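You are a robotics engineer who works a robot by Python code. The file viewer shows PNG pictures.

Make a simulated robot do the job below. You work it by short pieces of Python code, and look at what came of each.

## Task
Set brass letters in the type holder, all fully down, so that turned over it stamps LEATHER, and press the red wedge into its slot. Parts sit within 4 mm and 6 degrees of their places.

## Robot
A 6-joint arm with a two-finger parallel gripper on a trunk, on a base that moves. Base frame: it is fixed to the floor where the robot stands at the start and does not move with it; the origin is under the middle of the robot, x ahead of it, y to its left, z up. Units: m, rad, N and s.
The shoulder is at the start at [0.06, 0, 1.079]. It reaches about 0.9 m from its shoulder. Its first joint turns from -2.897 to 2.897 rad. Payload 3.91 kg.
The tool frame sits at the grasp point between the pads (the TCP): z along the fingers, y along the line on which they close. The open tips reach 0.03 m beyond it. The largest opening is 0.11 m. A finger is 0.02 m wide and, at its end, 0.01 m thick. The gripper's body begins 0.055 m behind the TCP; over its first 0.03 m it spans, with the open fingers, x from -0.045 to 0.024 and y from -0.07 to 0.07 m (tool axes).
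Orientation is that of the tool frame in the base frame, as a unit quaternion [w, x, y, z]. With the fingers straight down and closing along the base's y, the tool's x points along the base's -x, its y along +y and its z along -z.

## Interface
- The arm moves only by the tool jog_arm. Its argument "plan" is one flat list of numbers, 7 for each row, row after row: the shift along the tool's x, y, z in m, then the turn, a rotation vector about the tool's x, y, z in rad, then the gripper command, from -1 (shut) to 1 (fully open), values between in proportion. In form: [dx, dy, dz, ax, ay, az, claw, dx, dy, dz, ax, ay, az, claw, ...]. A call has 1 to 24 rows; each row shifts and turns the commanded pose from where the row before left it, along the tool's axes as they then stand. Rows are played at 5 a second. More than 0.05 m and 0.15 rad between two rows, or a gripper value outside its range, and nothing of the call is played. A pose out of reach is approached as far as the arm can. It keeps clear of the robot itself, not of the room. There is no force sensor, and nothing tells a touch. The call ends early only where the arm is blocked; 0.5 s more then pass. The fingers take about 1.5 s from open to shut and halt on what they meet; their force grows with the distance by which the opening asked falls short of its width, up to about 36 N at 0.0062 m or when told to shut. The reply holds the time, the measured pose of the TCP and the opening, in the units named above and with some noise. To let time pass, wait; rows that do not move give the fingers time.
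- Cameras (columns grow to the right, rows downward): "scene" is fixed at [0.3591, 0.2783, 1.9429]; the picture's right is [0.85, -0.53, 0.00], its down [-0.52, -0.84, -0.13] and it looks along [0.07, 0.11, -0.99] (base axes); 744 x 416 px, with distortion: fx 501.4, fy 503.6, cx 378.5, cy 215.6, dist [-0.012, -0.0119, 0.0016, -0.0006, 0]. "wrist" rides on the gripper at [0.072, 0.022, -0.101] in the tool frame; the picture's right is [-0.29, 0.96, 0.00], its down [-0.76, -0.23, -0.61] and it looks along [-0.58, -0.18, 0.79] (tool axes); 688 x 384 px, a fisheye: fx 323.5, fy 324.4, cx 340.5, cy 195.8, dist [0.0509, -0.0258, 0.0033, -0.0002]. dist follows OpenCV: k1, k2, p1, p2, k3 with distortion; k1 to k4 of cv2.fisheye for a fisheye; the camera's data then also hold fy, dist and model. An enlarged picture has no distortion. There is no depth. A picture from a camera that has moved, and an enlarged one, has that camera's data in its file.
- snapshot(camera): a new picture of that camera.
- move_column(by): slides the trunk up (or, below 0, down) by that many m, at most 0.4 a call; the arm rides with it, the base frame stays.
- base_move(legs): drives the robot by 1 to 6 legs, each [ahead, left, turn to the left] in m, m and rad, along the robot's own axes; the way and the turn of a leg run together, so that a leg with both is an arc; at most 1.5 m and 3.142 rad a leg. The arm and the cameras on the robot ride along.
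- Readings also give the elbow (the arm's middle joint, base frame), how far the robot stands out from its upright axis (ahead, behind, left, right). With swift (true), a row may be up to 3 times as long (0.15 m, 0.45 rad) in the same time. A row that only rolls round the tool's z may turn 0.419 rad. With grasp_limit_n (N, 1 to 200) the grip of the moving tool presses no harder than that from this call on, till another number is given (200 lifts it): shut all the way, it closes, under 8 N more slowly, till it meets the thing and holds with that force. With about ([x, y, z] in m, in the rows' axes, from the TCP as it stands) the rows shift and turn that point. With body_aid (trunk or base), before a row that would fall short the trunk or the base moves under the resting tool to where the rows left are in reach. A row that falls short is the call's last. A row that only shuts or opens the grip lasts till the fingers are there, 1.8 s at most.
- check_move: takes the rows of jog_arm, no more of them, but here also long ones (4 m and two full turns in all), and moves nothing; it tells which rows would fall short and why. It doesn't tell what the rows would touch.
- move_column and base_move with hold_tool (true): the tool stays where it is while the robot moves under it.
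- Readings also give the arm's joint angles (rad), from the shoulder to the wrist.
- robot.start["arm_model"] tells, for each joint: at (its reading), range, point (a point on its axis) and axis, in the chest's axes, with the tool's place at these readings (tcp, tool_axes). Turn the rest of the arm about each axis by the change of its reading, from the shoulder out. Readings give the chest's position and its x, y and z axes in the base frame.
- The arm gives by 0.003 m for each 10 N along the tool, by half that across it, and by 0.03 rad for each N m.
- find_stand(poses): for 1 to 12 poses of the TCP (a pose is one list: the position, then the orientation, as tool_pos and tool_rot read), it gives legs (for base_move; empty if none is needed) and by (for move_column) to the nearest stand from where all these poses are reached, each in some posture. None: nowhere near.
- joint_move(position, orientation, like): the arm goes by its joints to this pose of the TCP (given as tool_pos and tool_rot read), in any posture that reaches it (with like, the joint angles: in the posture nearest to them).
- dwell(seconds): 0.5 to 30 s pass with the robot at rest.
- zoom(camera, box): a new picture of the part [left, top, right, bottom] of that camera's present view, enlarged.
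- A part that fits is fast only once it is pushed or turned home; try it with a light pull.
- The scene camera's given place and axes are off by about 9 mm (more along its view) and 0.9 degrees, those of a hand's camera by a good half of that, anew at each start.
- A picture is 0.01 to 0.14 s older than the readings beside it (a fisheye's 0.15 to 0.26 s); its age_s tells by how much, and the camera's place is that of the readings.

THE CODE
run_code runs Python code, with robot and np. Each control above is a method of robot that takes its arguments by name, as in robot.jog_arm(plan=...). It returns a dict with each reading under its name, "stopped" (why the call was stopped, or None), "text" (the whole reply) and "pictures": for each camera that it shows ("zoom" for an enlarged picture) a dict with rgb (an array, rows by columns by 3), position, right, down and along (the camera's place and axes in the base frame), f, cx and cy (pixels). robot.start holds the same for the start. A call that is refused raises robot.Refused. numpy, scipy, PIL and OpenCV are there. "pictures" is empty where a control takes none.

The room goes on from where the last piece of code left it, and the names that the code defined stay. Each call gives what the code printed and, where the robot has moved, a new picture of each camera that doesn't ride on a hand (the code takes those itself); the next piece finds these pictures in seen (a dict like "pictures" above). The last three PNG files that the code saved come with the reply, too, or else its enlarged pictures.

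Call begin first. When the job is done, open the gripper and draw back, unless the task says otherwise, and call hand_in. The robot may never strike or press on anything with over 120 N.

Request:
begin()

```text
The code runs in /workdir/runs/start0.
t: 0.0
tool_pos: [0.432, -0.1664, 1.1387]
tool_rot: [-0.001, 0.0, 1.0, 0.0]
opening: 0.11
joint angles: [0.421, 0.307, 0.0, 1.445, 0.0, 1.389, -0.421]
elbow: [0.1353, -0.0344, 1.4359]
trunk travel left (down, up): [-0.519, 0.071]
robot x, y, heading: [0.0006, 0.0027, -0.002]
stands out: [0.483, 0.296, 0.296, 0.296]
chest position: [0.0002, -0.0009, 1.0794]
chest axes: [[1.0, 0.0, -0.0004], [0.0, 1.0, -0.0001], [0.0004, 0.0001, 1.0]]
at 0 s; pictures: scene
```

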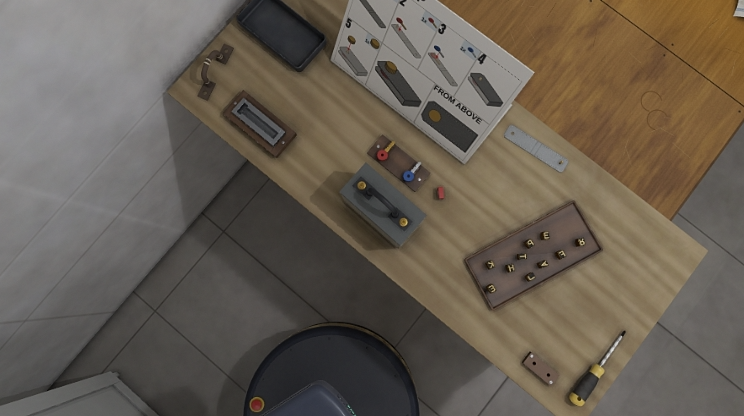

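```python
print(robot.start.keys())
for k,v in robot.start.items():
    if k not in('pictures',): print(k,v)
for k,v in robot.start['pictures'].items():
    print(k,{a:b for a,b in v.items() if a!='rgb'})
from PIL import Image
def sv(p,name):
    Image.fromarray(np.asarray(p['rgb']).astype(np.uint8)).save(name)
for n,b in [('a',[320,0,540,170]),('b',[450,190,620,320]),('c',[210,80,320,170])]:
    r=robot.zoom(camera='scene',box=b)
    sv(r['pictures']['zoom'],n+'.png')
    print({a:b for a,b in r['pictures']['zoom'].items() if a!='rgb'},r['pictures']['zoom']['rgb'].shape)
```

```text
dict_keys(['stopped', 'text', 't', 'tool_pos', 'tool_rot', 'opening', 'joint angles', 'elbow', 'trunk travel left (down, up)', 'robot x, y, heading', 'stands out', 'chest position', 'chest axes', 'pictures', 'arm_model'])
stopped None
text t: 0.0
tool_pos: [0.432, -0.1664, 1.1387]
tool_rot: [-0.001, 0.0, 1.0, 0.0]
opening: 0.11
joint angles: [0.421, 0.307, 0.0, 1.445, 0.0, 1.389, -0.421]
elbow: [0.1353, -0.0344, 1.4359]
trunk travel left (down, up): [-0.519, 0.071]
robot x, y, heading: [0.0006, 0.0027, -0.002]
stands out: [0.483, 0.296, 0.296, 0.296]
chest position: [0.0002, -0.0009, 1.0794]
chest axes: [[1.0, 0.0, -0.0004], [0.0, 1.0, -0.0001], [0.0004, 0.0001, 1.0]]
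t 0.0
tool_pos [0.432, -0.1664, 1.1387]
tool_rot [-0.001, 0.0, 1.0, 0.0]
opening 0.11
joint angles [0.421, 0.307, 0.0, 1.445, 0.0, 1.389, -0.421]
elbow [0.1353, -0.0344, 1.4359]
trunk travel left (down, up) [-0.519, 0.071]
robot x, y, heading [0.0006, 0.0027, -0.002]
stands out [0.483, 0.296, 0.296, 0.296]
chest position [0.0002, -0.0009, 1.0794]
chest axes [[1.0, 0.0, -0.0004], [0.0, 1.0, -0.0001], [0.0004, 0.0001, 1.0]]
arm_model {'at': [0.42045, 0.30718, 0.0, 1.44548, -0.00017, 1.38893, -0.42062], 'range': [[-2.86234, 2.86234], [-1.46608, 2.05949], [0.0, 0.0], [0.03491, 2.6529], [-2.86234, 2.86234], [-2.00713, 2.00713], [-3.00197, 3.00197]], 'point': [[0.0596, -0.0001, -0.1654], [0.0595, -0.0002, 0.0002], [0.0896, -0.0136, 0.1043], [0.1338, -0.0335, 0.3562], [0.2254, -0.0744, 0.3073], [0.4305, -0.1661, 0.2661], [0.4305, -0.1661, 0.1961]], 'axis': [[0.0004, 0.0001, -1.0], [0.4082, 0.9129, 0.0003], [0.0, 0.0, 0.0], [0.4082, 0.9129, 0.0003], [0.8979, -0.4015, -0.1805], [0.4082, 0.9129, 0.0002], [0.0004, 0.0001, -1.0]], 'slides': [False, False, False, False, False, False, False], 'tcp': [0.4306, -0.1661, 0.0611], 'tool_axes': [[-1.0, -0.0001, -0.0004], [-0.0001, 1.0, 0.0001], [0.0004, 0.0001, -1.0]]}
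scene {'position': array([0.3591, 0.2783, 1.9429]), 'right': array([ 0.8501, -0.5266,  0.    ]), 'down': array([-0.5222, -0.843 , -0.1294]), 'along': array([ 0.0682,  0.11  , -0.9916]), 'f': 501.4, 'cx': 378.5, 'cy': 215.6, 'fy': 503.6, 'dist': array([-0.012 , -0.0119,  0.0016, -0.0006,  0.    ]), 'model': 'radial', 'age_s': 0.061}
wrist {'position': array([ 0.3595, -0.1435,  1.2406]), 'right': array([0.29  , 0.957 , 0.0013]), 'down': array([ 0.7604, -0.2311,  0.6069]), 'along': array([ 0.5811, -0.1751, -0.7947]), 'f': 323.5, 'cx': 340.5, 'cy': 195.8, 'fy': 324.4, 'dist': array([ 0.0509, -0.0258,  0.0033, -0.0002]), 'model': 'fisheye', 'age_s': 0.218}
{'position': array([0.3591, 0.2783, 1.9429]), 'right': array([ 0.8501, -0.5266,  0.    ]), 'down': array([-0.5222, -0.843 , -0.1294]), 'along': array([ 0.0682,  0.11  , -0.9916]), 'f': 1223.7, 'cx': 245.0, 'cy': 527.6, 'age_s': 0.061} (417, 744, 3)
{'position': array([0.3591, 0.2783, 1.9429]), 'right': array([ 0.8501, -0.5266,  0.    ]), 'down': array([-0.5222, -0.843 , -0.1294]), 'along': array([ 0.0682,  0.11  , -0.9916]), 'f': 1608.3, 'cx': -131.9, 'cy': 82.7, 'age_s': 0.061} (417, 744, 3)
{'position': array([0.3591, 0.2783, 1.9429]), 'right': array([ 0.8501, -0.5266,  0.    ]), 'down': array([-0.5222, -0.843 , -0.1294]), 'along': array([ 0.0682,  0.11  , -0.9916]), 'f': 2319.1, 'cx': 897.9, 'cy': 626.8, 'age_s': 0.061} (417, 744, 3)
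at 0 s; pictures: a.png, b.png, c.png
```

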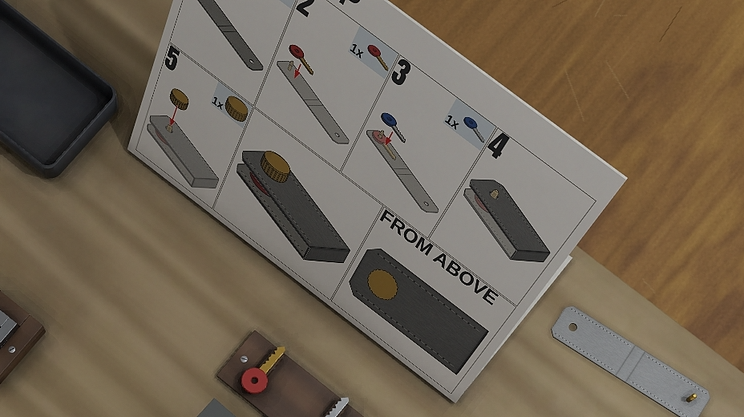

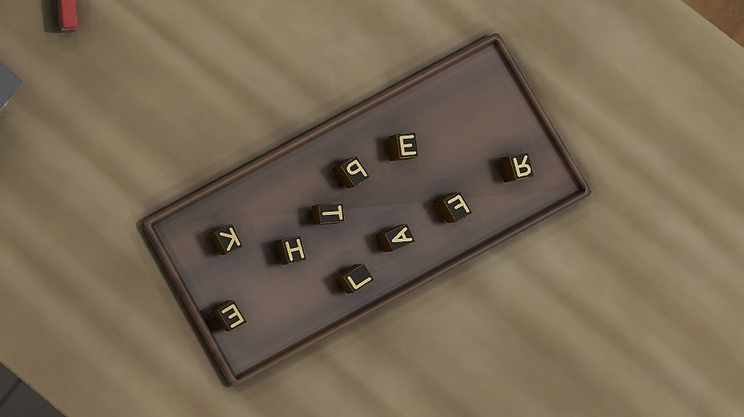

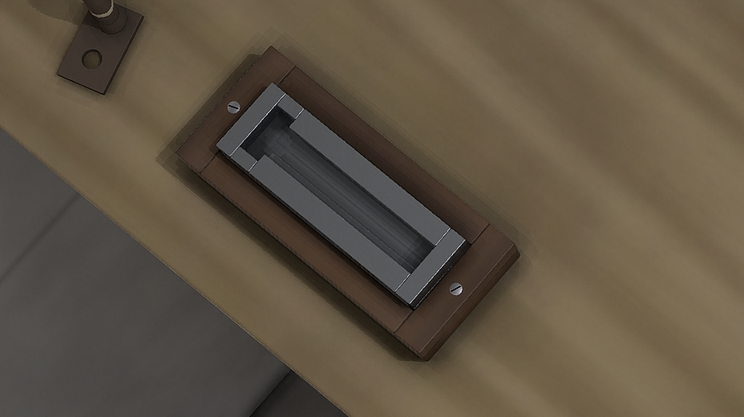

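```python
for n,b in [('a',[330,120,470,255]),('b',[475,220,600,305]),('c',[410,165,470,220])]:
    r=robot.zoom(camera='scene',box=b)
    sv(r['pictures']['zoom'],n+'.png')
    print({a:b for a,b in r['pictures']['zoom'].items() if a!='rgb'},r['pictures']['zoom']['rgb'].shape)
sv(robot.start['pictures']['wrist'],'w0.png')
```

```text
{'position': array([0.3591, 0.2783, 1.9429]), 'right': array([ 0.8501, -0.5266,  0.    ]), 'down': array([-0.5222, -0.843 , -0.1294]), 'along': array([ 0.0682,  0.11  , -0.9916]), 'f': 1552.9, 'cx': 305.1, 'cy': 295.3, 'age_s': 0.061} (417, 744, 3)
{'position': array([0.3591, 0.2783, 1.9429]), 'right': array([ 0.8501, -0.5266,  0.    ]), 'down': array([-0.5222, -0.843 , -0.1294]), 'along': array([ 0.0682,  0.11  , -0.9916]), 'f': 2462.0, 'cx': -410.9, 'cy': -20.8, 'age_s': 0.061} (417, 744, 3)
{'position': array([0.3591, 0.2783, 1.9429]), 'right': array([ 0.8501, -0.5266,  0.    ]), 'down': array([-0.5222, -0.843 , -0.1294]), 'along': array([ 0.0682,  0.11  , -0.9916]), 'f': 3810.4, 'cx': -96.0, 'cy': 383.4, 'age_s': 0.061} (417, 744, 3)
at 0 s; pictures: b.png, c.png, w0.png
```

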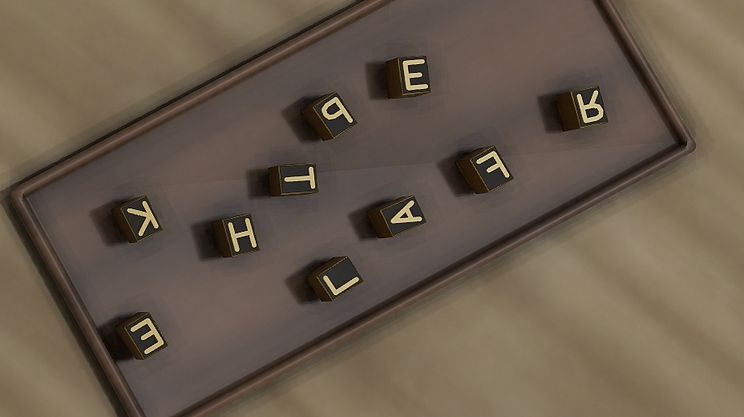

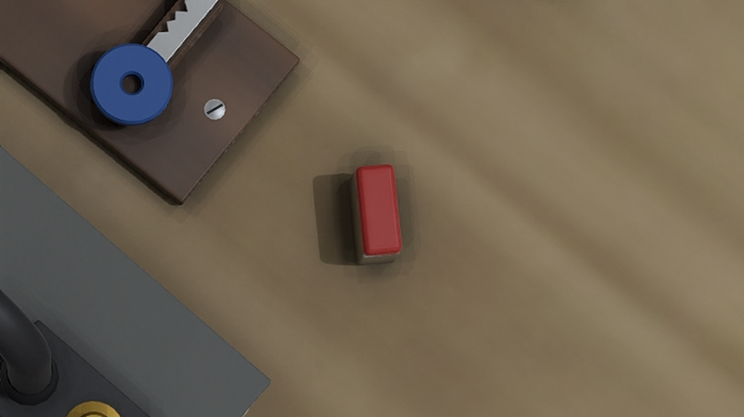

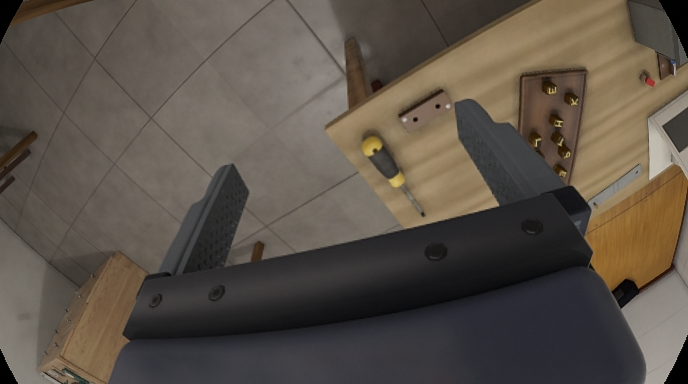

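View /workdir/runs/start0/a.png

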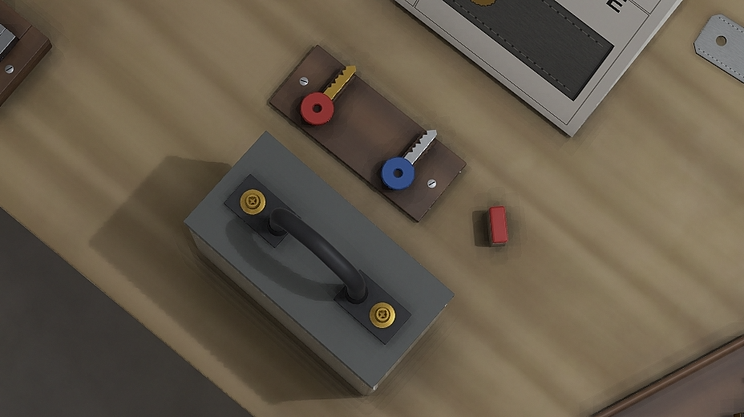

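```python
import cv2
from scipy.spatial.transform import Rotation as Rot
np.set_printoptions(precision=4,suppress=True,linewidth=150)
def Rc(p): return np.array([p['right'],p['down'],p['along']]).T
def Km(p): return np.array([[p['f'],0,p['cx']],[0,p.get('fy',p['f']),p['cy']],[0,0,1.]])
def norm_pts(p,uv):
    uv=np.array(uv,float).reshape(-1,1,2)
    m=p.get('model')
    if m=='fisheye': n=cv2.fisheye.undistortPoints(uv,Km(p),np.array(p['dist'],float))
    elif m: n=cv2.undistortPoints(uv,Km(p),np.array(p['dist'],float))
    else: n=cv2.undistortPoints(uv,Km(p),None)
    return n.reshape(-1,2)
def rays(p,uv):
    n=norm_pts(p,uv); d=np.c_[n,np.ones(len(n))]@Rc(p).T
    return d/np.linalg.norm(d,axis=1,keepdims=True)
def onz(p,uv,z):
    d=rays(p,uv); o=np.array(p['position'])
    return o+d*((z-o[2])/d[:,2:3])
def proj(p,X):
    X=np.array(X,float).reshape(-1,3); c=(X-np.array(p['position']))@Rc(p)
    m=p.get('model')
    if m=='fisheye':
        return cv2.fisheye.projectPoints(c.reshape(-1,1,3),np.zeros(3),np.zeros(3),Km(p),np.array(p['dist'],float))[0].reshape(-1,2)
    return cv2.projectPoints(c.reshape(-1,1,3),np.zeros(3),np.zeros(3),Km(p),np.array(p['dist'],float) if m else None)[0].reshape(-1,2)
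def tri(obs):
    A=np.zeros((3,3));b=np.zeros(3);L=[]
    for p,uv in obs:
        d=rays(p,[uv])[0];o=np.array(p['position']);M=np.eye(3)-np.outer(d,d);A+=M;b+=M@o;L.append((M,o))
    X=np.linalg.solve(A,b)
    return X,[np.linalg.norm(M@(X-o)) for M,o in L]
S0=robot.start['pictures']['scene'];W0=robot.start['pictures']['wrist']
for a,b in [((440,192),(650,82)),((490,288),(551,89)),((490,264),(574,101)),((578,398),(372,146)),((624,332),(423,215)),((529,355),(446,106))]:
    print(tri([(S0,a),(W0,b)]))
```

```text
(array([0.5905, 0.3755, 0.8034]), [np.float64(0.003669423196155461), np.float64(0.0036694231961555334)])
(array([0.5677, 0.1325, 0.8088]), [np.float64(0.004185476074403199), np.float64(0.004185476074403302)])
(array([0.5959, 0.1775, 0.8116]), [np.float64(0.0034500780938348844), np.float64(0.0034500780938350323)])
(array([ 0.5973, -0.1652,  0.8104]), [np.float64(0.0002819375790962833), np.float64(0.00028193757909639677)])
(array([ 0.769 , -0.1081,  0.7982]), [np.float64(0.0006135794624868211), np.float64(0.000613579462487058)])
(array([ 0.564 , -0.0396,  0.796 ]), [np.float64(0.005566669738170784), np.float64(0.0055666697381708255)])
at 0 s; pictures: none, as the robot has not moved
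```

```python
for n,uv,z in [('tableFL',(167,93),.79),('tableF',(545,414),.79),('tableBR',(707,252),.79),('holder slot end',(243,104),.82),('holder far end',(277,136),.82),('wedge',(440,192),.81),('box',(383,205),.88),('E1',(490,288),.81),('R',(581,242),.81),('sheet',(465,162),.79),('sheetL',(332,62),.79),('sheet top',(533,72),.95),('wall',(167,93),.79),('wall2',(240,0),.79),('wall floor',(135,293),0),('wall floor2',(50,385),0),('wallfloor3',(250,162),0),('robot',(331,324),.25),('cab',(118,373),.8)]:
    print(n,onz(S0,[uv],z))
r=robot.zoom(camera='scene',box=[0,0,744,416]); sv(r['pictures']['zoom'],'a.png')
r=robot.zoom(camera='wrist',box=[440,0,688,200]); sv(r['pictures']['zoom'],'b.png')
```

```text
tableFL [[0.1623 0.9259 0.79  ]]
tableF [[ 0.5198 -0.1621  0.79  ]]
tableBR [[ 1.0413 -0.0659  0.79  ]]
holder slot end [[0.3056 0.7914 0.82  ]]
holder far end [[0.3344 0.6832 0.82  ]]
wedge [[0.5856 0.3759 0.81  ]]
box [[0.4524 0.4105 0.88  ]]
E1 [[0.5636 0.1343 0.81  ]]
R [[0.7962 0.1111 0.81  ]]
sheet [[0.6783 0.4067 0.79  ]]
sheetL [[0.5395 0.783  0.79  ]]
sheet top [[0.8593 0.4745 0.95  ]]
wall [[0.1623 0.9259 0.79  ]]
wall2 [[0.4296 1.0411 0.79  ]]
wall floor [[-0.4591  0.7332 -0.    ]]
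wall floor2 [[-0.8978  0.6021  0.    ]]
wallfloor3 [[ 0.172   0.9439 -0.    ]]
robot [[0.1521 0.2426 0.25  ]]
cab [[-0.2376  0.4118  0.8   ]]
at 0 s; pictures: a.png, b.png
```

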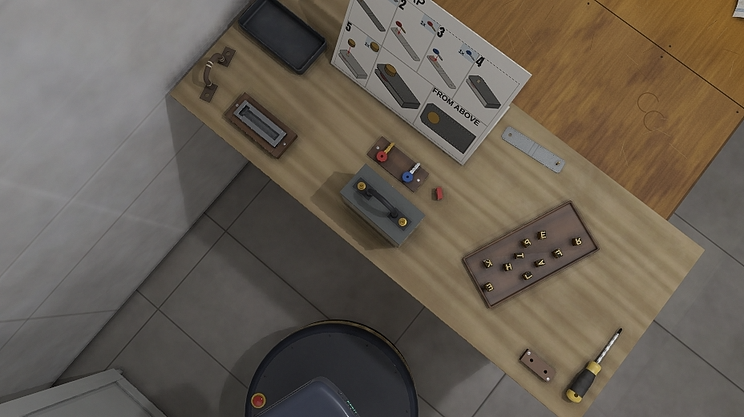

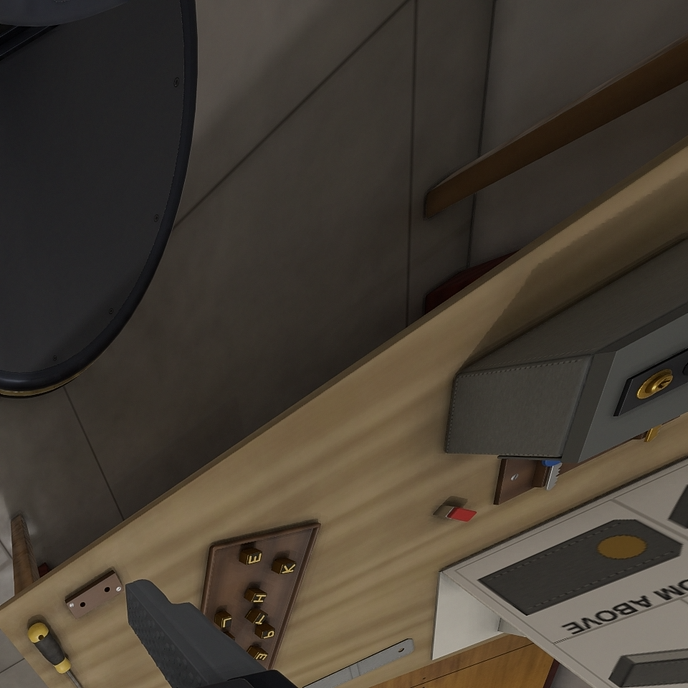

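```python
r=robot.base_move(legs=[[0,0,0.318],[0.09,0.12,0]])
print(r['text'])
r=robot.snapshot(camera='wrist'); sv(r['pictures']['wrist'],'a.png')
```

```text
t: 2.5
tool_pos: [0.5066, 0.1251, 1.1395]
tool_rot: [0.0, -0.163, 0.987, 0.0]
opening: 0.11
joint angles: [0.421, 0.307, 0.0, 1.445, -0.002, 1.389, -0.421]
elbow: [0.1819, 0.1546, 1.4367]
trunk travel left (down, up): [-0.519, 0.071]
robot x, y, heading: [0.0406, 0.143, 0.326]
stands out: [0.482, 0.296, 0.296, 0.296]
chest position: [0.0452, 0.1439, 1.0786]
chest axes: [[0.9467, 0.3223, 0.0], [-0.3223, 0.9467, 0.0004], [0.0001, -0.0004, 1.0]]
at 2 s; pictures: scene, a.png
```

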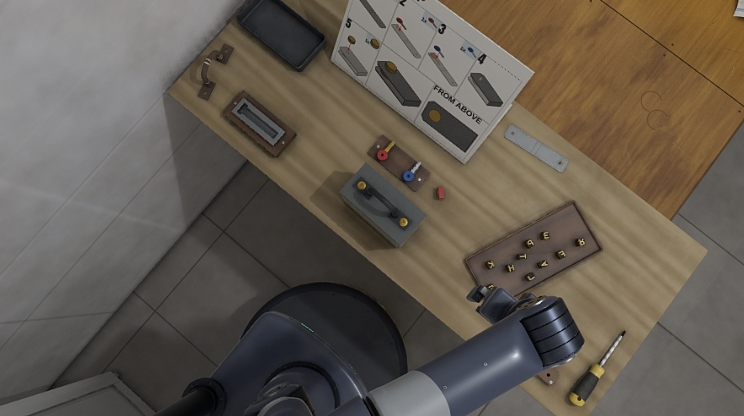

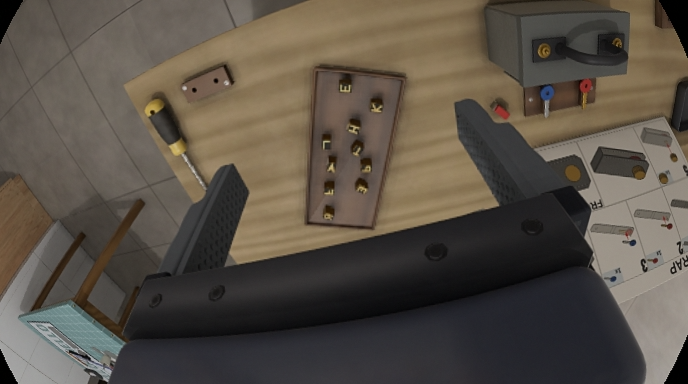

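```python
def q2R(q): return Rot.from_quat([q[1],q[2],q[3],q[0]]).as_matrix()
def R2q(R):
    q=Rot.from_matrix(R).as_quat(); return [q[3],q[0],q[1],q[2]]
rs=[robot.snapshot(camera='wrist') for i in range(8)]
print(rs[0]['text'], rs[0].keys())
for r in rs:
    p=r['pictures']['wrist']
    print(r.get('tool_pos'),r.get('tool_rot'),p['position'],p['along'],p['right'],r.get('joint angles'))
S=seen['scene']
for z in (.8,.9,1.0): 
    X=onz(S,[(305,325),(270,311),(345,357)],z); print(z,X@[.95,.312,0],X@[-.312,.95,0])
```

```text
taken dict_keys(['stopped', 'text', 'taken', 'pictures'])
None None [0.4312 0.121  1.2414] [ 0.6071  0.0196 -0.7944] [-0.0334  0.9994 -0.0009] None
None None [0.4312 0.121  1.2414] [ 0.6071  0.0196 -0.7944] [-0.0334  0.9994 -0.0009] None
None None [0.4312 0.121  1.2414] [ 0.6071  0.0196 -0.7944] [-0.0334  0.9994 -0.0009] None
None None [0.4312 0.121  1.2414] [ 0.6071  0.0196 -0.7944] [-0.0334  0.9994 -0.0009] None
None None [0.4312 0.121  1.2414] [ 0.6071  0.0196 -0.7944] [-0.0334  0.9994 -0.0009] None
None None [0.4312 0.121  1.2414] [ 0.6071  0.0196 -0.7944] [-0.0334  0.9994 -0.0009] None
None None [0.4312 0.121  1.2414] [ 0.6071  0.0196 -0.7944] [-0.0334  0.9994 -0.0009] None
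None None [0.4312 0.121  1.2414] [ 0.6071  0.0196 -0.7944] [-0.0334  0.9994 -0.0009] None
0.8 [0.2487 0.2212 0.2535] [0.2161 0.2964 0.1026]
0.9 [0.2643 0.2393 0.2688] [0.2105 0.2838 0.107 ]
1.0 [0.28   0.2574 0.284 ] [0.205  0.2712 0.1113]
at 2 s; pictures: none, as the robot has not moved
```

```python
for i in range(6):
    r=robot.dwell(seconds=0.5); p=robot.snapshot(camera='wrist')['pictures']['wrist']
    print(r['tool_pos'],r['tool_rot'],p['position'],p['along'],p['right'],r['joint angles'],r['opening'])
r=robot.zoom(camera='wrist',box=[100,0,688,120]); sv(r['pictures']['zoom'],'a.png')
r=robot.zoom(camera='wrist',box=[270,55,440,240]); sv(r['pictures']['zoom'],'b.png')
print({a:b for a,b in r['pictures']['zoom'].items() if a!='rgb'},r['pictures']['zoom']['rgb'].shape)
```

```text
[0.5069, 0.1258, 1.1388] [-0.001, -0.163, 0.987, 0.0] [0.4326 0.1239 1.2397] [ 0.6069  0.0208 -0.7944] [-0.0343  0.9994  0.0001] [0.421, 0.307, 0.0, 1.445, 0.0, 1.389, -0.421] 0.11
[0.5069, 0.1258, 1.1388] [-0.001, -0.163, 0.987, 0.0] [0.4326 0.1239 1.2397] [ 0.6069  0.0208 -0.7944] [-0.0342  0.9994  0.0001] [0.421, 0.307, 0.0, 1.445, 0.0, 1.389, -0.421] 0.11
[0.5069, 0.1257, 1.1388] [-0.001, -0.163, 0.987, 0.0] [0.4326 0.1239 1.2397] [ 0.6069  0.0208 -0.7944] [-0.0342  0.9994 -0.    ] [0.421, 0.307, 0.0, 1.445, 0.0, 1.389, -0.421] 0.11
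[0.5069, 0.1257, 1.1388] [-0.001, -0.163, 0.987, 0.0] [0.4326 0.1238 1.2397] [ 0.6069  0.0208 -0.7944] [-0.0342  0.9994  0.0001] [0.421, 0.307, 0.0, 1.445, 0.0, 1.389, -0.421] 0.11
[0.5069, 0.1257, 1.1388] [-0.001, -0.163, 0.987, 0.0] [0.4326 0.1239 1.2397] [ 0.6069  0.0208 -0.7944] [-0.0342  0.9994  0.0001] [0.421, 0.307, 0.0, 1.445, 0.0, 1.389, -0.421] 0.11
[0.5069, 0.1257, 1.1388] [-0.001, -0.163, 0.987, 0.0] [0.4326 0.1239 1.2397] [ 0.6069  0.0208 -0.7944] [-0.0342  0.9994  0.0001] [0.421, 0.307, 0.0, 1.445, 0.0, 1.389, -0.421] 0.11
{'position': array([0.4326, 0.1239, 1.2397]), 'right': array([-0.0342,  0.9994,  0.0001]), 'down': array([0.794 , 0.0272, 0.6073]), 'along': array([ 0.6069,  0.0208, -0.7944]), 'f': 1120.8, 'cx': 287.2, 'cy': 530.1, 'age_s': 0.218} (688, 688, 3)
at 6 s; pictures: scene, a.png, b.png
```

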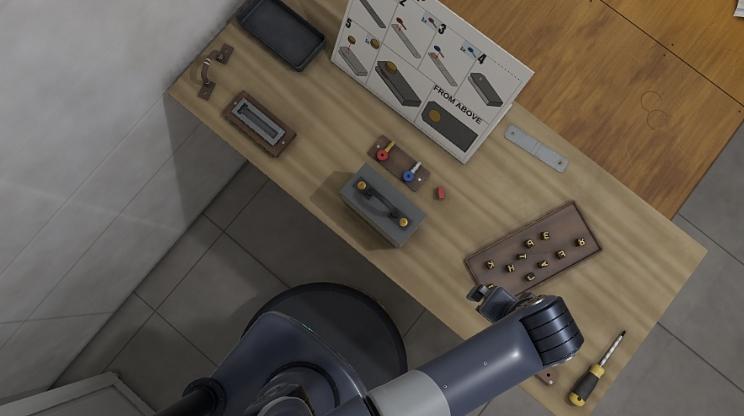

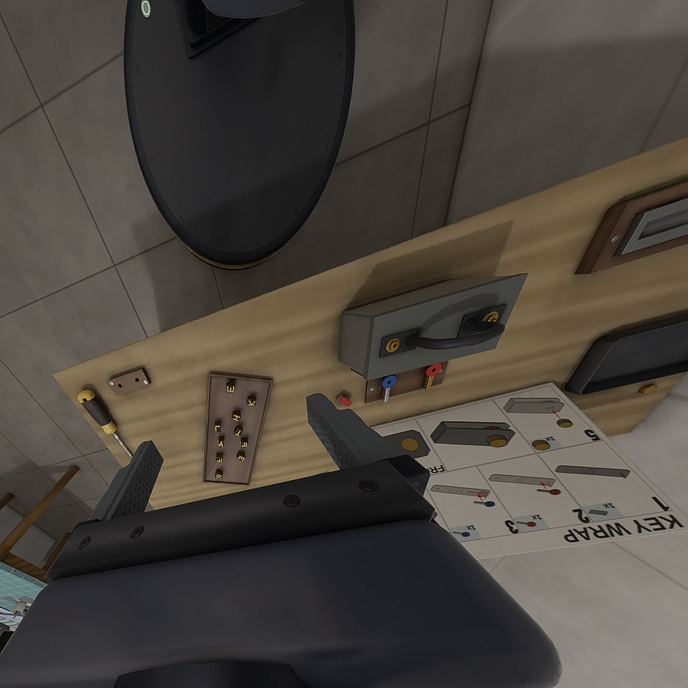

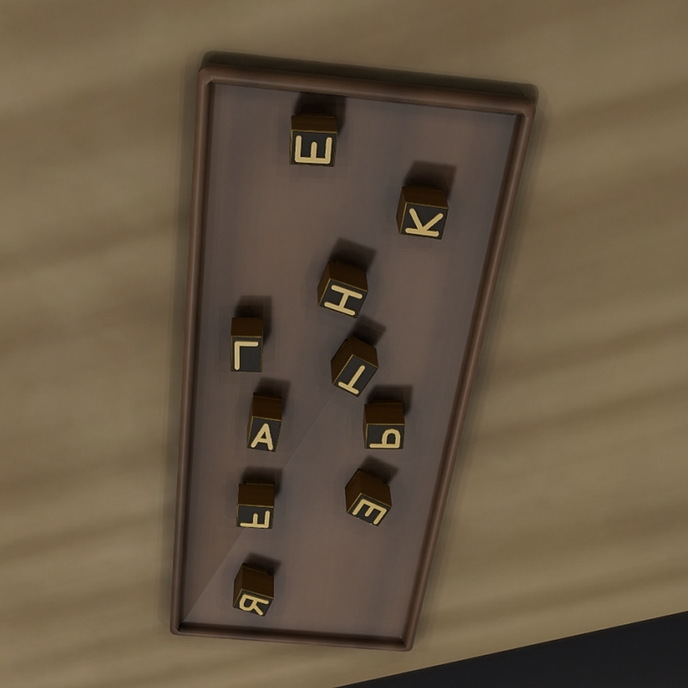

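```python
r=robot.base_move(legs=[[0.08,0.0,0]])
print(r['text'])
def Rdown(yaw,tilt=0.0):
    # yaw 0: tool x along -x, y along +y. tilt>0: camera looks more straight down
    R0=np.array([[-1,0,0],[0,1,0],[0,0,-1.]])
    return Rot.from_euler('z',yaw).as_matrix()@R0@Rot.from_euler('y',tilt).as_matrix()
ST={'pos':np.array(r['tool_pos']),'R':q2R(r['tool_rot']),'claw':1.0,'last':r}
def rows_to(p0,R0,p1,R1,claw,step=0.045,astep=0.14):
    rv=Rot.from_matrix(R0.T@R1).as_rotvec()
    n=int(max(1,np.ceil(np.linalg.norm(p1-p0)/step),np.ceil(np.linalg.norm(rv)/astep)))
    rows=[];R=R0.copy()
    for i in range(n):
        rows.append(list(R.T@((p1-p0)/n))+list(rv/n)+[claw])
        R=R@Rot.from_rotvec(rv/n).as_matrix()
    return rows
def chk(p,R):
    rv=Rot.from_matrix(ST['R'].T@R).as_rotvec()
    r=robot.check_move(plan=[float(x) for x in list(ST['R'].T@(np.array(p)-ST['pos']))+list(rv)+[ST['claw']]])
    return r['text']
print(chk([0.796,0.111,0.81],Rdown(0)))
print(chk([0.796,0.111,0.95],Rdown(0)))
print(chk([0.30,0.80,0.81],Rdown(1.9)))
print(chk([0.30,0.80,0.95],Rdown(1.9)))
```

```text
t: 6.9
tool_pos: [0.5841, 0.1528, 1.1391]
tool_rot: [-0.001, -0.163, 0.987, 0.0]
opening: 0.11
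joint angles: [0.421, 0.307, 0.0, 1.445, 0.0, 1.389, -0.421]
elbow: [0.2599, 0.181, 1.4339]
trunk travel left (down, up): [-0.519, 0.071]
robot x, y, heading: [0.1174, 0.1656, 0.326]
stands out: [0.483, 0.296, 0.296, 0.296]
chest position: [0.1232, 0.1692, 1.0792]
chest axes: [[0.9466, 0.3223, -0.0006], [-0.3223, 0.9466, -0.0001], [0.0005, 0.0003, 1.0]]
every row is in reach
every row is in reach
every row is in reach
every row is in reach
at 7 s; pictures: scene
```

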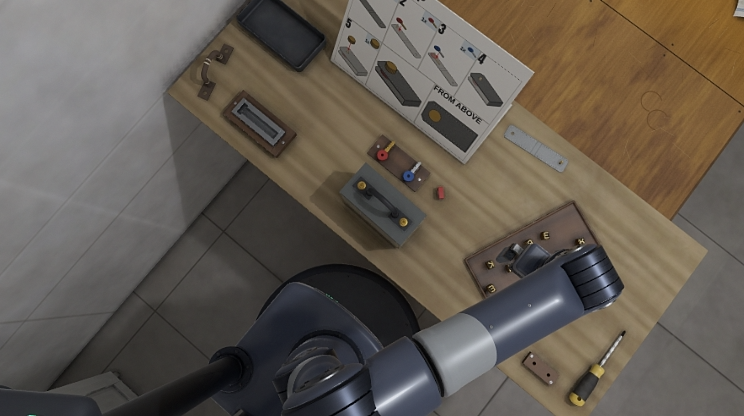

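```python
ST['pos']=np.array([0.5841,0.1528,1.1391]); ST['R']=Rdown(0.3275)
LOG=[]
def play(rows,**kw):
    r=None
    for i in range(0,len(rows),24):
        r=robot.jog_arm(plan=[float(x) for row in rows[i:i+24] for x in row],**kw)
        if r['stopped']:
            print('STOPPED',r['stopped']); print(r['text']); break
    return r
def goto(p,R=None,claw=None,step=0.045,astep=0.14,verbose=True,**kw):
    p=np.array(p,float); R=ST['R'] if R is None else R; claw=ST['claw'] if claw is None else claw
    r=play(rows_to(ST['pos'],ST['R'],p,R,claw,step,astep),**kw)
    ST['claw']=claw; ST['last']=r
    if r['stopped']:
        ST['pos']=np.array(r['tool_pos']); ST['R']=q2R(r['tool_rot']); raise RuntimeError('stopped')
    ST['pos']=p; ST['R']=R
    e=np.array(r['tool_pos'])-p; er=Rot.from_matrix(q2R(r['tool_rot'])@R.T).as_rotvec()
    LOG.append((p,R,r['tool_pos'],r['tool_rot'],r['joint angles']))
    if verbose: print('at',r['tool_pos'],'err mm',(e*1000).round(1),'rot mrad',(er*1000).round(0),'open',r['opening'],'q',r['joint angles'],'chest z',r['chest position'][2])
    return r
PICS={}
def wz(box,name=None,key=None):
    p=robot.zoom(camera='wrist',box=[int(x) for x in box])['pictures']['zoom']
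    p['cmd']=(ST['pos'].copy(),ST['R'].copy()); p['read']=(np.array(ST['last']['tool_pos']),q2R(ST['last']['tool_rot'])); p['q']=ST['last']['joint angles']
    if name: sv(p,name+'.png')
    if key: PICS[key]=p
    return p
def ws(name=None,key=None):
    p=robot.snapshot(camera='wrist')['pictures']['wrist']
    p['cmd']=(ST['pos'].copy(),ST['R'].copy()); p['read']=(np.array(ST['last']['tool_pos']),q2R(ST['last']['tool_rot'])); p['q']=ST['last']['joint angles']
    if name: sv(p,name+'.png')
    if key: PICS[key]=p
    return p
r=goto([0.66,0.12,0.93],Rdown(0.0))
print(r['pictures'].keys())
p=ws('a'); p=wz([230,30,450,250],'b','t0')
```

```text
at [0.6598, 0.1196, 0.9281] err mm [-0.2 -0.4 -1.9] rot mrad [ 4.  2. -2.] open 0.11 q [0.471, 0.782, 0.0, 1.431, 0.002, 0.93, -0.143] chest z 1.0793
dict_keys([])
at 8 s; pictures: scene, a.png, b.png
```

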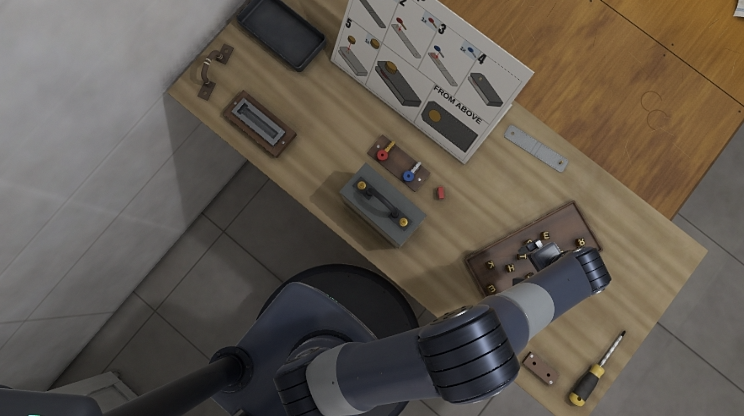

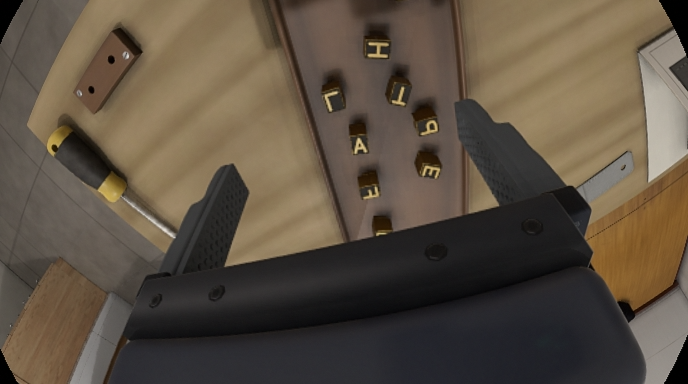

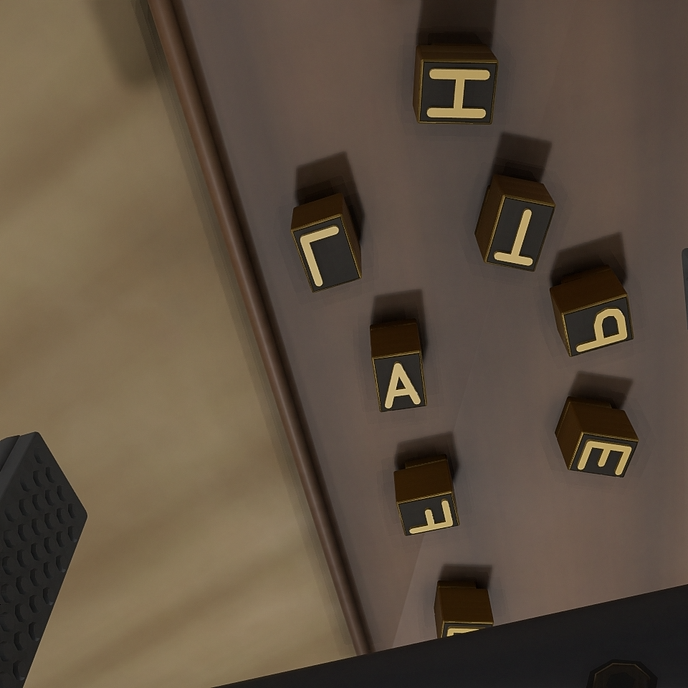

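```python
p=wz([340,20,450,130],'c','t0b')
goto([0.62,0.15,1.06],Rdown(0.0))
goto([0.46,0.45,1.06],Rdown(0.9))
goto([0.32,0.72,1.06],Rdown(1.83))
goto([0.32,0.72,0.93],Rdown(1.83))
p=ws('a'); p=wz([260,20,460,220],'b','h0')
```

```text
at [0.6191, 0.1474, 1.0594] err mm [-0.9 -2.6 -0.6] rot mrad [2. 0. 0.] open 0.11 q [0.421, 0.476, 0.0, 1.471, 0.002, 1.192, -0.093] chest z 1.0792
at [0.4596, 0.4482, 1.0601] err mm [-0.4 -1.8  0.1] rot mrad [ 2.  1. -0.] open 0.11 q [-0.417, 0.328, 0.0, 1.672, 0.002, 1.141, -0.155] chest z 1.0793
at [0.3193, 0.7179, 1.0608] err mm [-0.7 -2.1  0.8] rot mrad [4. 5. 0.] open 0.11 q [-0.979, 0.74, 0.0, 1.045, 0.003, 1.354, -0.524] chest z 1.0782
at [0.3191, 0.7181, 0.9331] err mm [-0.9 -1.9  3.1] rot mrad [4. 5. 0.] open 0.11 q [-0.979, 0.902, 0.0, 1.178, 0.003, 1.061, -0.525] chest z 1.0782
at 16 s; pictures: scene, c.png, a.png, b.png
```

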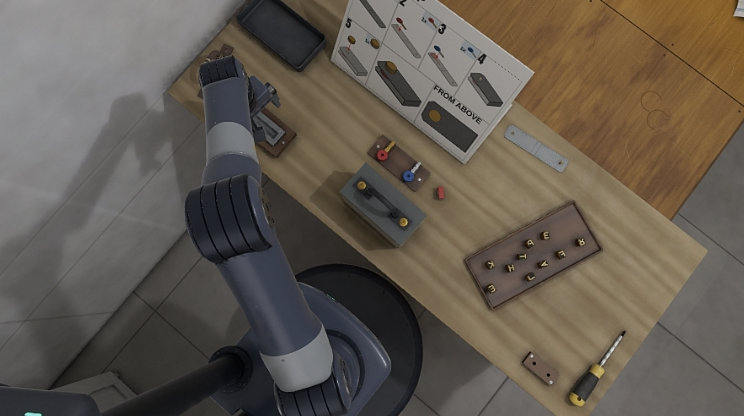

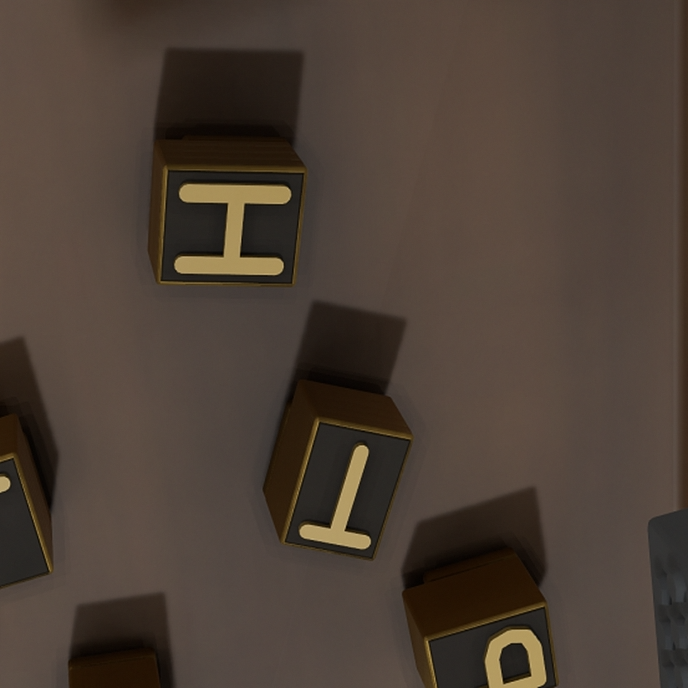

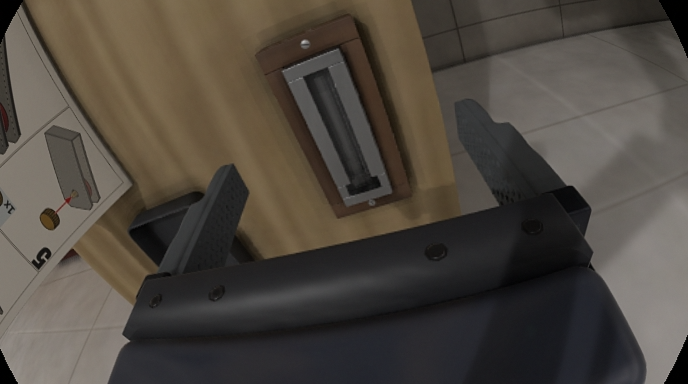

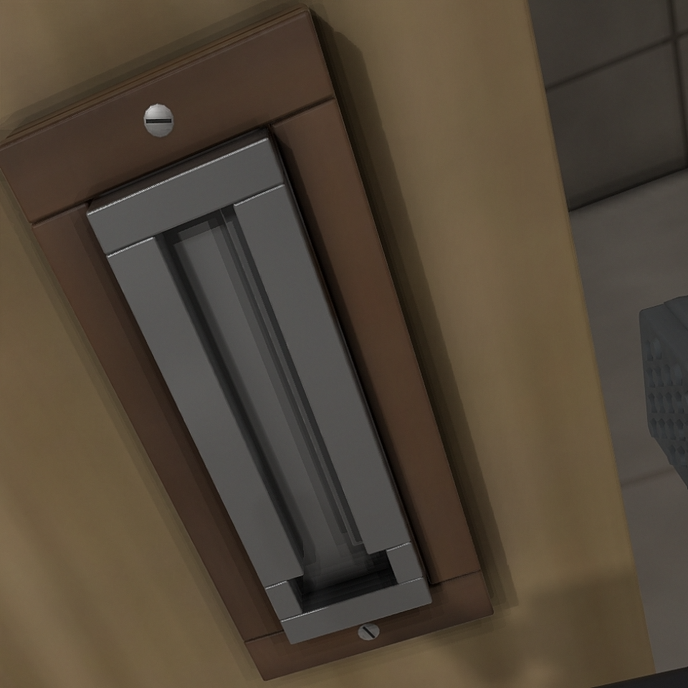

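```python
def boxfor(X,half,p=None):
    p=p or ws()
    c=proj(p,[X])[0]; return [c[0]-half,c[1]-half,c[0]+half,c[1]+half]
def clipbox(b):
    b=np.array(b,float); w=b[2]-b[0]
    if b[0]<0: b[[0,2]]-=b[0]
    if b[1]<0: b[[1,3]]-=b[1]
    if b[2]>688: b[[0,2]]-=b[2]-688
    if b[3]>384: b[[1,3]]-=b[3]-384
    return b
def look(X,half,name=None,key=None):
    return wz(clipbox(boxfor(X,half)),name,key)
HC=np.array([0.32,0.735,0.81])
goto([0.32,0.735,0.91],Rdown(1.83-0.9))
look(HC,105,'a','h1')
goto([0.32,0.735,0.91],Rdown(1.83-1.57))
look(HC,105,'b','h2')
goto([0.32,0.735,0.91],Rdown(1.83+1.2))
look(HC,105,'c','h3')
```

```text
at [0.3184, 0.7323, 0.9093] err mm [-1.6 -2.7 -0.7] rot mrad [-3.  1. -1.] open 0.11 q [-0.99, 0.97, 0.0, 1.117, 0.0, 1.054, 0.391] chest z 1.0781
at [0.3185, 0.7319, 0.9094] err mm [-1.5 -3.1 -0.6] rot mrad [-6. -1. -1.] open 0.11 q [-0.991, 0.97, 0.0, 1.119, -0.002, 1.054, 1.061] chest z 1.0782
at [0.3185, 0.7327, 0.9097] err mm [-1.5 -2.3 -0.3] rot mrad [-4.  2.  1.] open 0.11 q [-0.99, 0.972, 0.0, 1.114, 0.003, 1.059, -1.716] chest z 1.0781
at 23 s; pictures: scene, a.png, b.png, c.png
```

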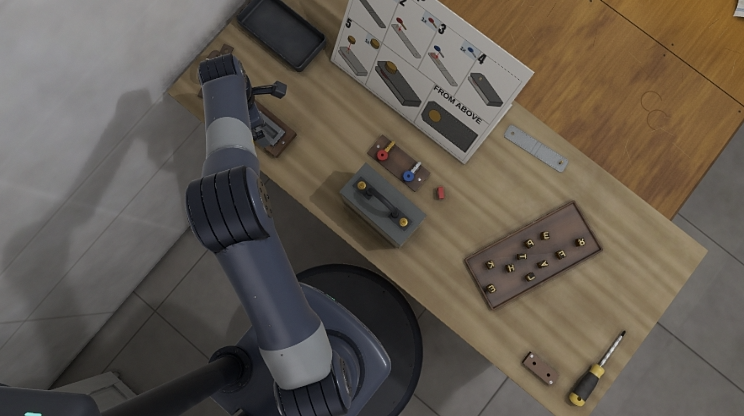

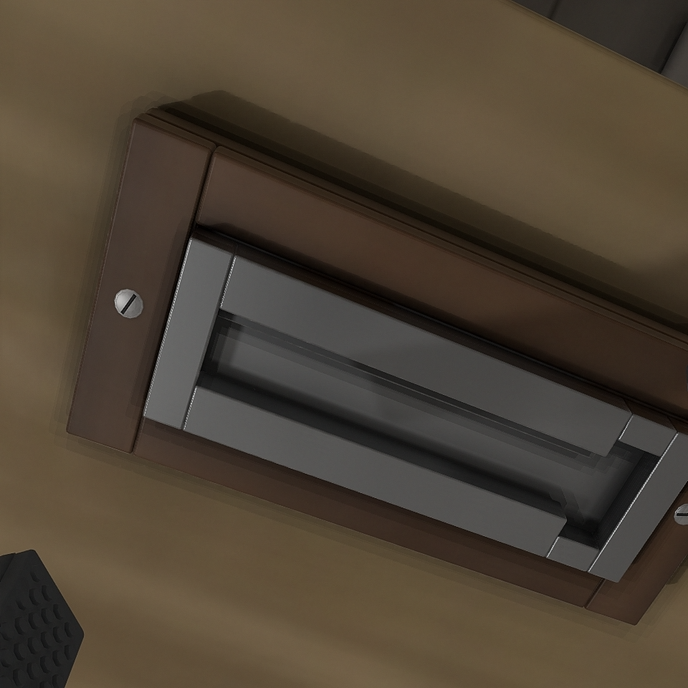

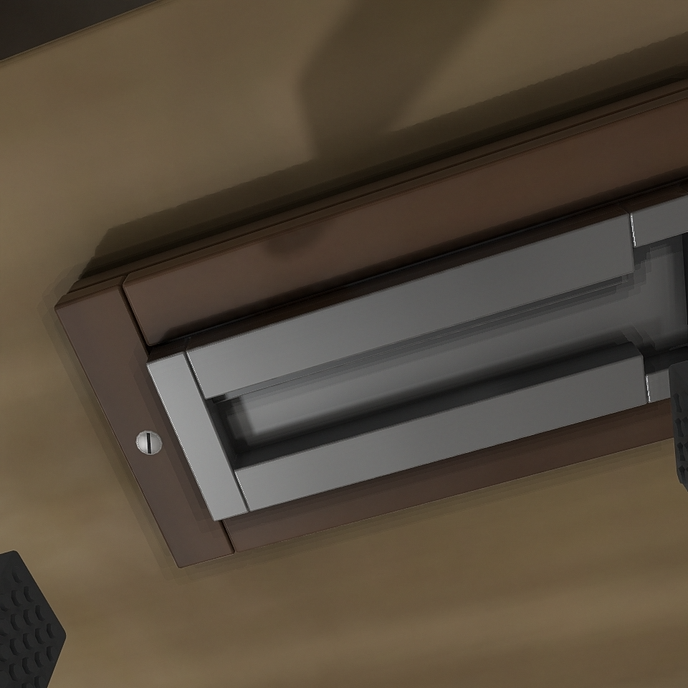

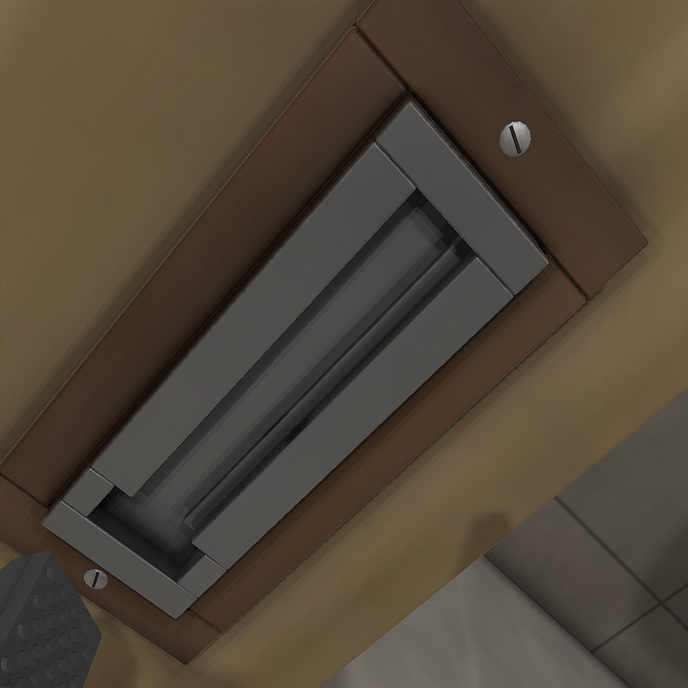

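```python
from scipy.optimize import least_squares
HEs=[(p['read'][1].T@(np.array(p['position'])-p['read'][0]),p['read'][1].T@Rc(p)) for p in PICS.values()]
print(np.array([h[0] for h in HEs]))
RHE0=Rot.from_matrix([h[1] for h in HEs]).mean().as_matrix(); THE0=np.array([0.072,0.022,-0.101])
print(RHE0.T, [np.round(Rot.from_matrix(RHE0.T@h[1]).as_rotvec()*1000,1) for h in HEs])
OBS={'h0':dict(A=(87,211),B=(268,138),C=(291,644),D=(431,601),E=(155,237),F=(233,205),G=(303,574),H=(367,554),S1=(159,120),S2=(369,632)),
'h1':dict(A=(143,416),B=(190,237),C=(617,582),E=(196,386),F=(219,310),G=(566,518),H=(606,456),S1=(128,304)),
'h2':dict(A=(215,520),B=(147,363),E=(234,471),F=(206,400),G=(642,354),H=(634,272),S1=(148,442)),
'h3':dict(A=(411,99),B=(548,262),C=(41,524),D=(177,619),E=(416,188),F=(477,257),G=(131,497),H=(192,544),S1=(515,139),S2=(95,579))}
def pin(p,Xc): return np.c_[p['f']*Xc[:,0]/Xc[:,2]+p['cx'],p['f']*Xc[:,1]/Xc[:,2]+p['cy']]
def BA(OBS,sp=0.0008,sr=0.003,verbose=True):
    keys=list(OBS); names=sorted({n for k in keys for n in OBS[k]})
    names=[n for n in names if sum(n in OBS[k] for k in keys)>1]
    X0=np.array([tri([(PICS[k],OBS[k][n]) for k in keys if n in OBS[k]])[0] for n in names])
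    def unpack(x):
        return x[:6],x[6:6+6*len(keys)].reshape(-1,6),x[6+6*len(keys):].reshape(-1,3)
    def res(x,show=False):
        he,dp,X=unpack(x); out=[he[:3]/0.004,he[3:]/0.008]
        Rh=RHE0@Rot.from_rotvec(he[3:]).as_matrix(); th=THE0+he[:3]
        for i,k in enumerate(keys):
            p=PICS[k]; t=p['read'][0]+dp[i,:3]; R=Rot.from_rotvec(dp[i,3:]).as_matrix()@p['read'][1]
            out+= [dp[i,:3]/sp,dp[i,3:]/sr]
            ns=[n for n in OBS[k] if n in names]
            Xc=(X[[names.index(n) for n in ns]]-(t+R@th))@(R@Rh)
            e=pin(p,Xc)-np.array([OBS[k][n] for n in ns]); out.append(e.ravel()/1.0)
            if show: print(k,'rms px',np.sqrt((e**2).mean()).round(2),'dp',(dp[i]*1000).round(1),'vs cmd',((t-p['cmd'][0])*1000).round(1),(Rot.from_matrix(R@p['cmd'][1].T).as_rotvec()*1000).round(1))
        return np.concatenate(out)
    s=least_squares(res,np.r_[np.zeros(6+6*len(keys)),X0.ravel()],x_scale=1e-3,loss='soft_l1',f_scale=2)
    he,dp,X=unpack(s.x)
    if verbose:
        res(s.x,True); cov=np.linalg.inv(s.jac.T@s.jac); print('he',(he*1000).round(1),'sd',(np.sqrt(np.diag(cov))[:6]*1000).round(1))
    return he,dict(zip(keys,dp)),dict(zip(names,X))
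he,dps,PT=BA(OBS)
for n in PT: print(n,PT[n])
d=lambda a,b: round(1000*np.linalg.norm(PT[a]-PT[b]),1)
print(d('A','B'),d('C','D'),d('A','C'),d('E','F'),d('G','H'),d('E','G'),d('F','H'))
```

```text
[[ 0.0725  0.0216 -0.1006]
 [ 0.0725  0.0216 -0.1006]
 [ 0.0723  0.021  -0.1   ]
 [ 0.0717  0.0237 -0.1019]
 [ 0.0722  0.0223 -0.1032]
 [ 0.071   0.0215 -0.1021]]
[[-0.2895  0.9572  0.0005]
 [-0.7596 -0.2294 -0.6085]
 [-0.5824 -0.1765  0.7935]] [array([-1.9, -1.1, -2. ]), array([-1.9, -1.1, -2. ]), array([ 4.6,  0.8, -0.8]), array([-0.2, -1.6,  2. ]), array([-0. ,  1.6,  0.5]), array([-0.5,  1.3,  2.2])]
h0 rms px 0.59 dp [  0.1  -1.   -1.2  -3.3   0.5 -15.9] vs cmd [-0.8 -2.9  1.9] [  0.4   5.2 -15.7]
h1 rms px 0.69 dp [-0.3 -0.   2.3  0.5 -0.2 21.9] vs cmd [-1.9 -2.7  1.6] [-2.2  0.7 21. ]
h2 rms px 1.18 dp [ 0.6  0.3 -2.3  0.2 -1.8 21.4] vs cmd [-0.9 -2.8 -2.9] [-5.8 -2.6 20. ]
h3 rms px 1.16 dp [ -0.3   0.6   1.2   1.8   1.4 -58.1] vs cmd [-1.8 -1.7  0.9] [ -2.1   3.8 -56.6]
he [  0.2  -0.6  -0.  -11.7  -0.8  -0.1] sd [2.9 1.5 4.  7.7 6.2 7.1]
A [0.3587 0.7029 0.8125]
B [0.3189 0.6906 0.8114]
C [0.3196 0.819  0.8226]
D [0.2807 0.8066 0.8216]
E [0.3446 0.7087 0.8138]
F [0.3271 0.7032 0.8132]
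G [0.3152 0.7968 0.82  ]
H [0.2981 0.7914 0.8207]
S1 [0.3418 0.6874 0.8039]
S2 [0.2968 0.8231 0.8136]
41.7 40.8 122.9 18.3 18.0 93.1 93.1
at 23 s; pictures: none, as the robot has not moved
```

```python
def settle(t=0.6):
    r=robot.dwell(seconds=t); ST['last']=r; return r
HC=np.array([0.32,0.752,0.815])
views=[('h3',[0.325,0.745,0.92],Rdown(1.83+1.2)),
('h0',[0.315,0.765,0.90],Rdown(1.87)),
('h1',[0.315,0.755,0.92],Rdown(1.83-0.9)),
('h2',[0.325,0.745,0.94],Rdown(1.83-1.57)),
('h4',[0.325,0.745,0.94],Rdown(1.83-2.5)),
]
for k,p,R in views:
    goto(p,R); r=settle(); print('   ',r['tool_pos'],r['tool_rot'])
    look(HC,115,k,k)
```

```text
at [0.3224, 0.744, 0.9199] err mm [-2.6 -1.  -0.1] rot mrad [-2.  2.  4.] open 0.11 q [-0.986, 0.981, 0.0, 1.061, 0.002, 1.1, -1.719] chest z 1.0781
    [0.3224, 0.744, 0.9198] [0.001, 0.999, -0.054, -0.001]
at [0.3132, 0.7622, 0.8992] err mm [-1.8 -2.8 -0.8] rot mrad [ 2.  3. -1.] open 0.11 q [-1.009, 1.051, 0.0, 0.991, 0.003, 1.094, -0.534] chest z 1.0782
    [0.313, 0.7622, 0.8993] [-0.001, 0.805, -0.593, -0.002]
at [0.3141, 0.7537, 0.9211] err mm [-0.9 -1.3  1.1] rot mrad [-3.  1. -1.] open 0.11 q [-1.007, 0.998, 0.0, 1.025, 0.0, 1.119, 0.407] chest z 1.0781
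    [0.3141, 0.7537, 0.9209] [-0.002, -0.449, 0.893, -0.001]
at [0.3226, 0.7425, 0.9397] err mm [-2.4 -2.5 -0.3] rot mrad [0. 0. 3.] open 0.11 q [-0.986, 0.953, 0.0, 1.051, 0.0, 1.14, 1.051] chest z 1.0781
    [0.3241, 0.7429, 0.9405] [0.0, -0.131, 0.991, -0.001]
at [0.3236, 0.7417, 0.9409] err mm [-1.4 -3.3  0.9] rot mrad [-6.  0. -3.] open 0.11 q [-0.988, 0.953, 0.0, 1.047, 0.0, 1.147, 1.988] chest z 1.0781
    [0.3235, 0.7418, 0.9408] [0.001, 0.328, 0.945, -0.003]
at 34 s; pictures: scene, h1.png, h2.png, h4.png
```

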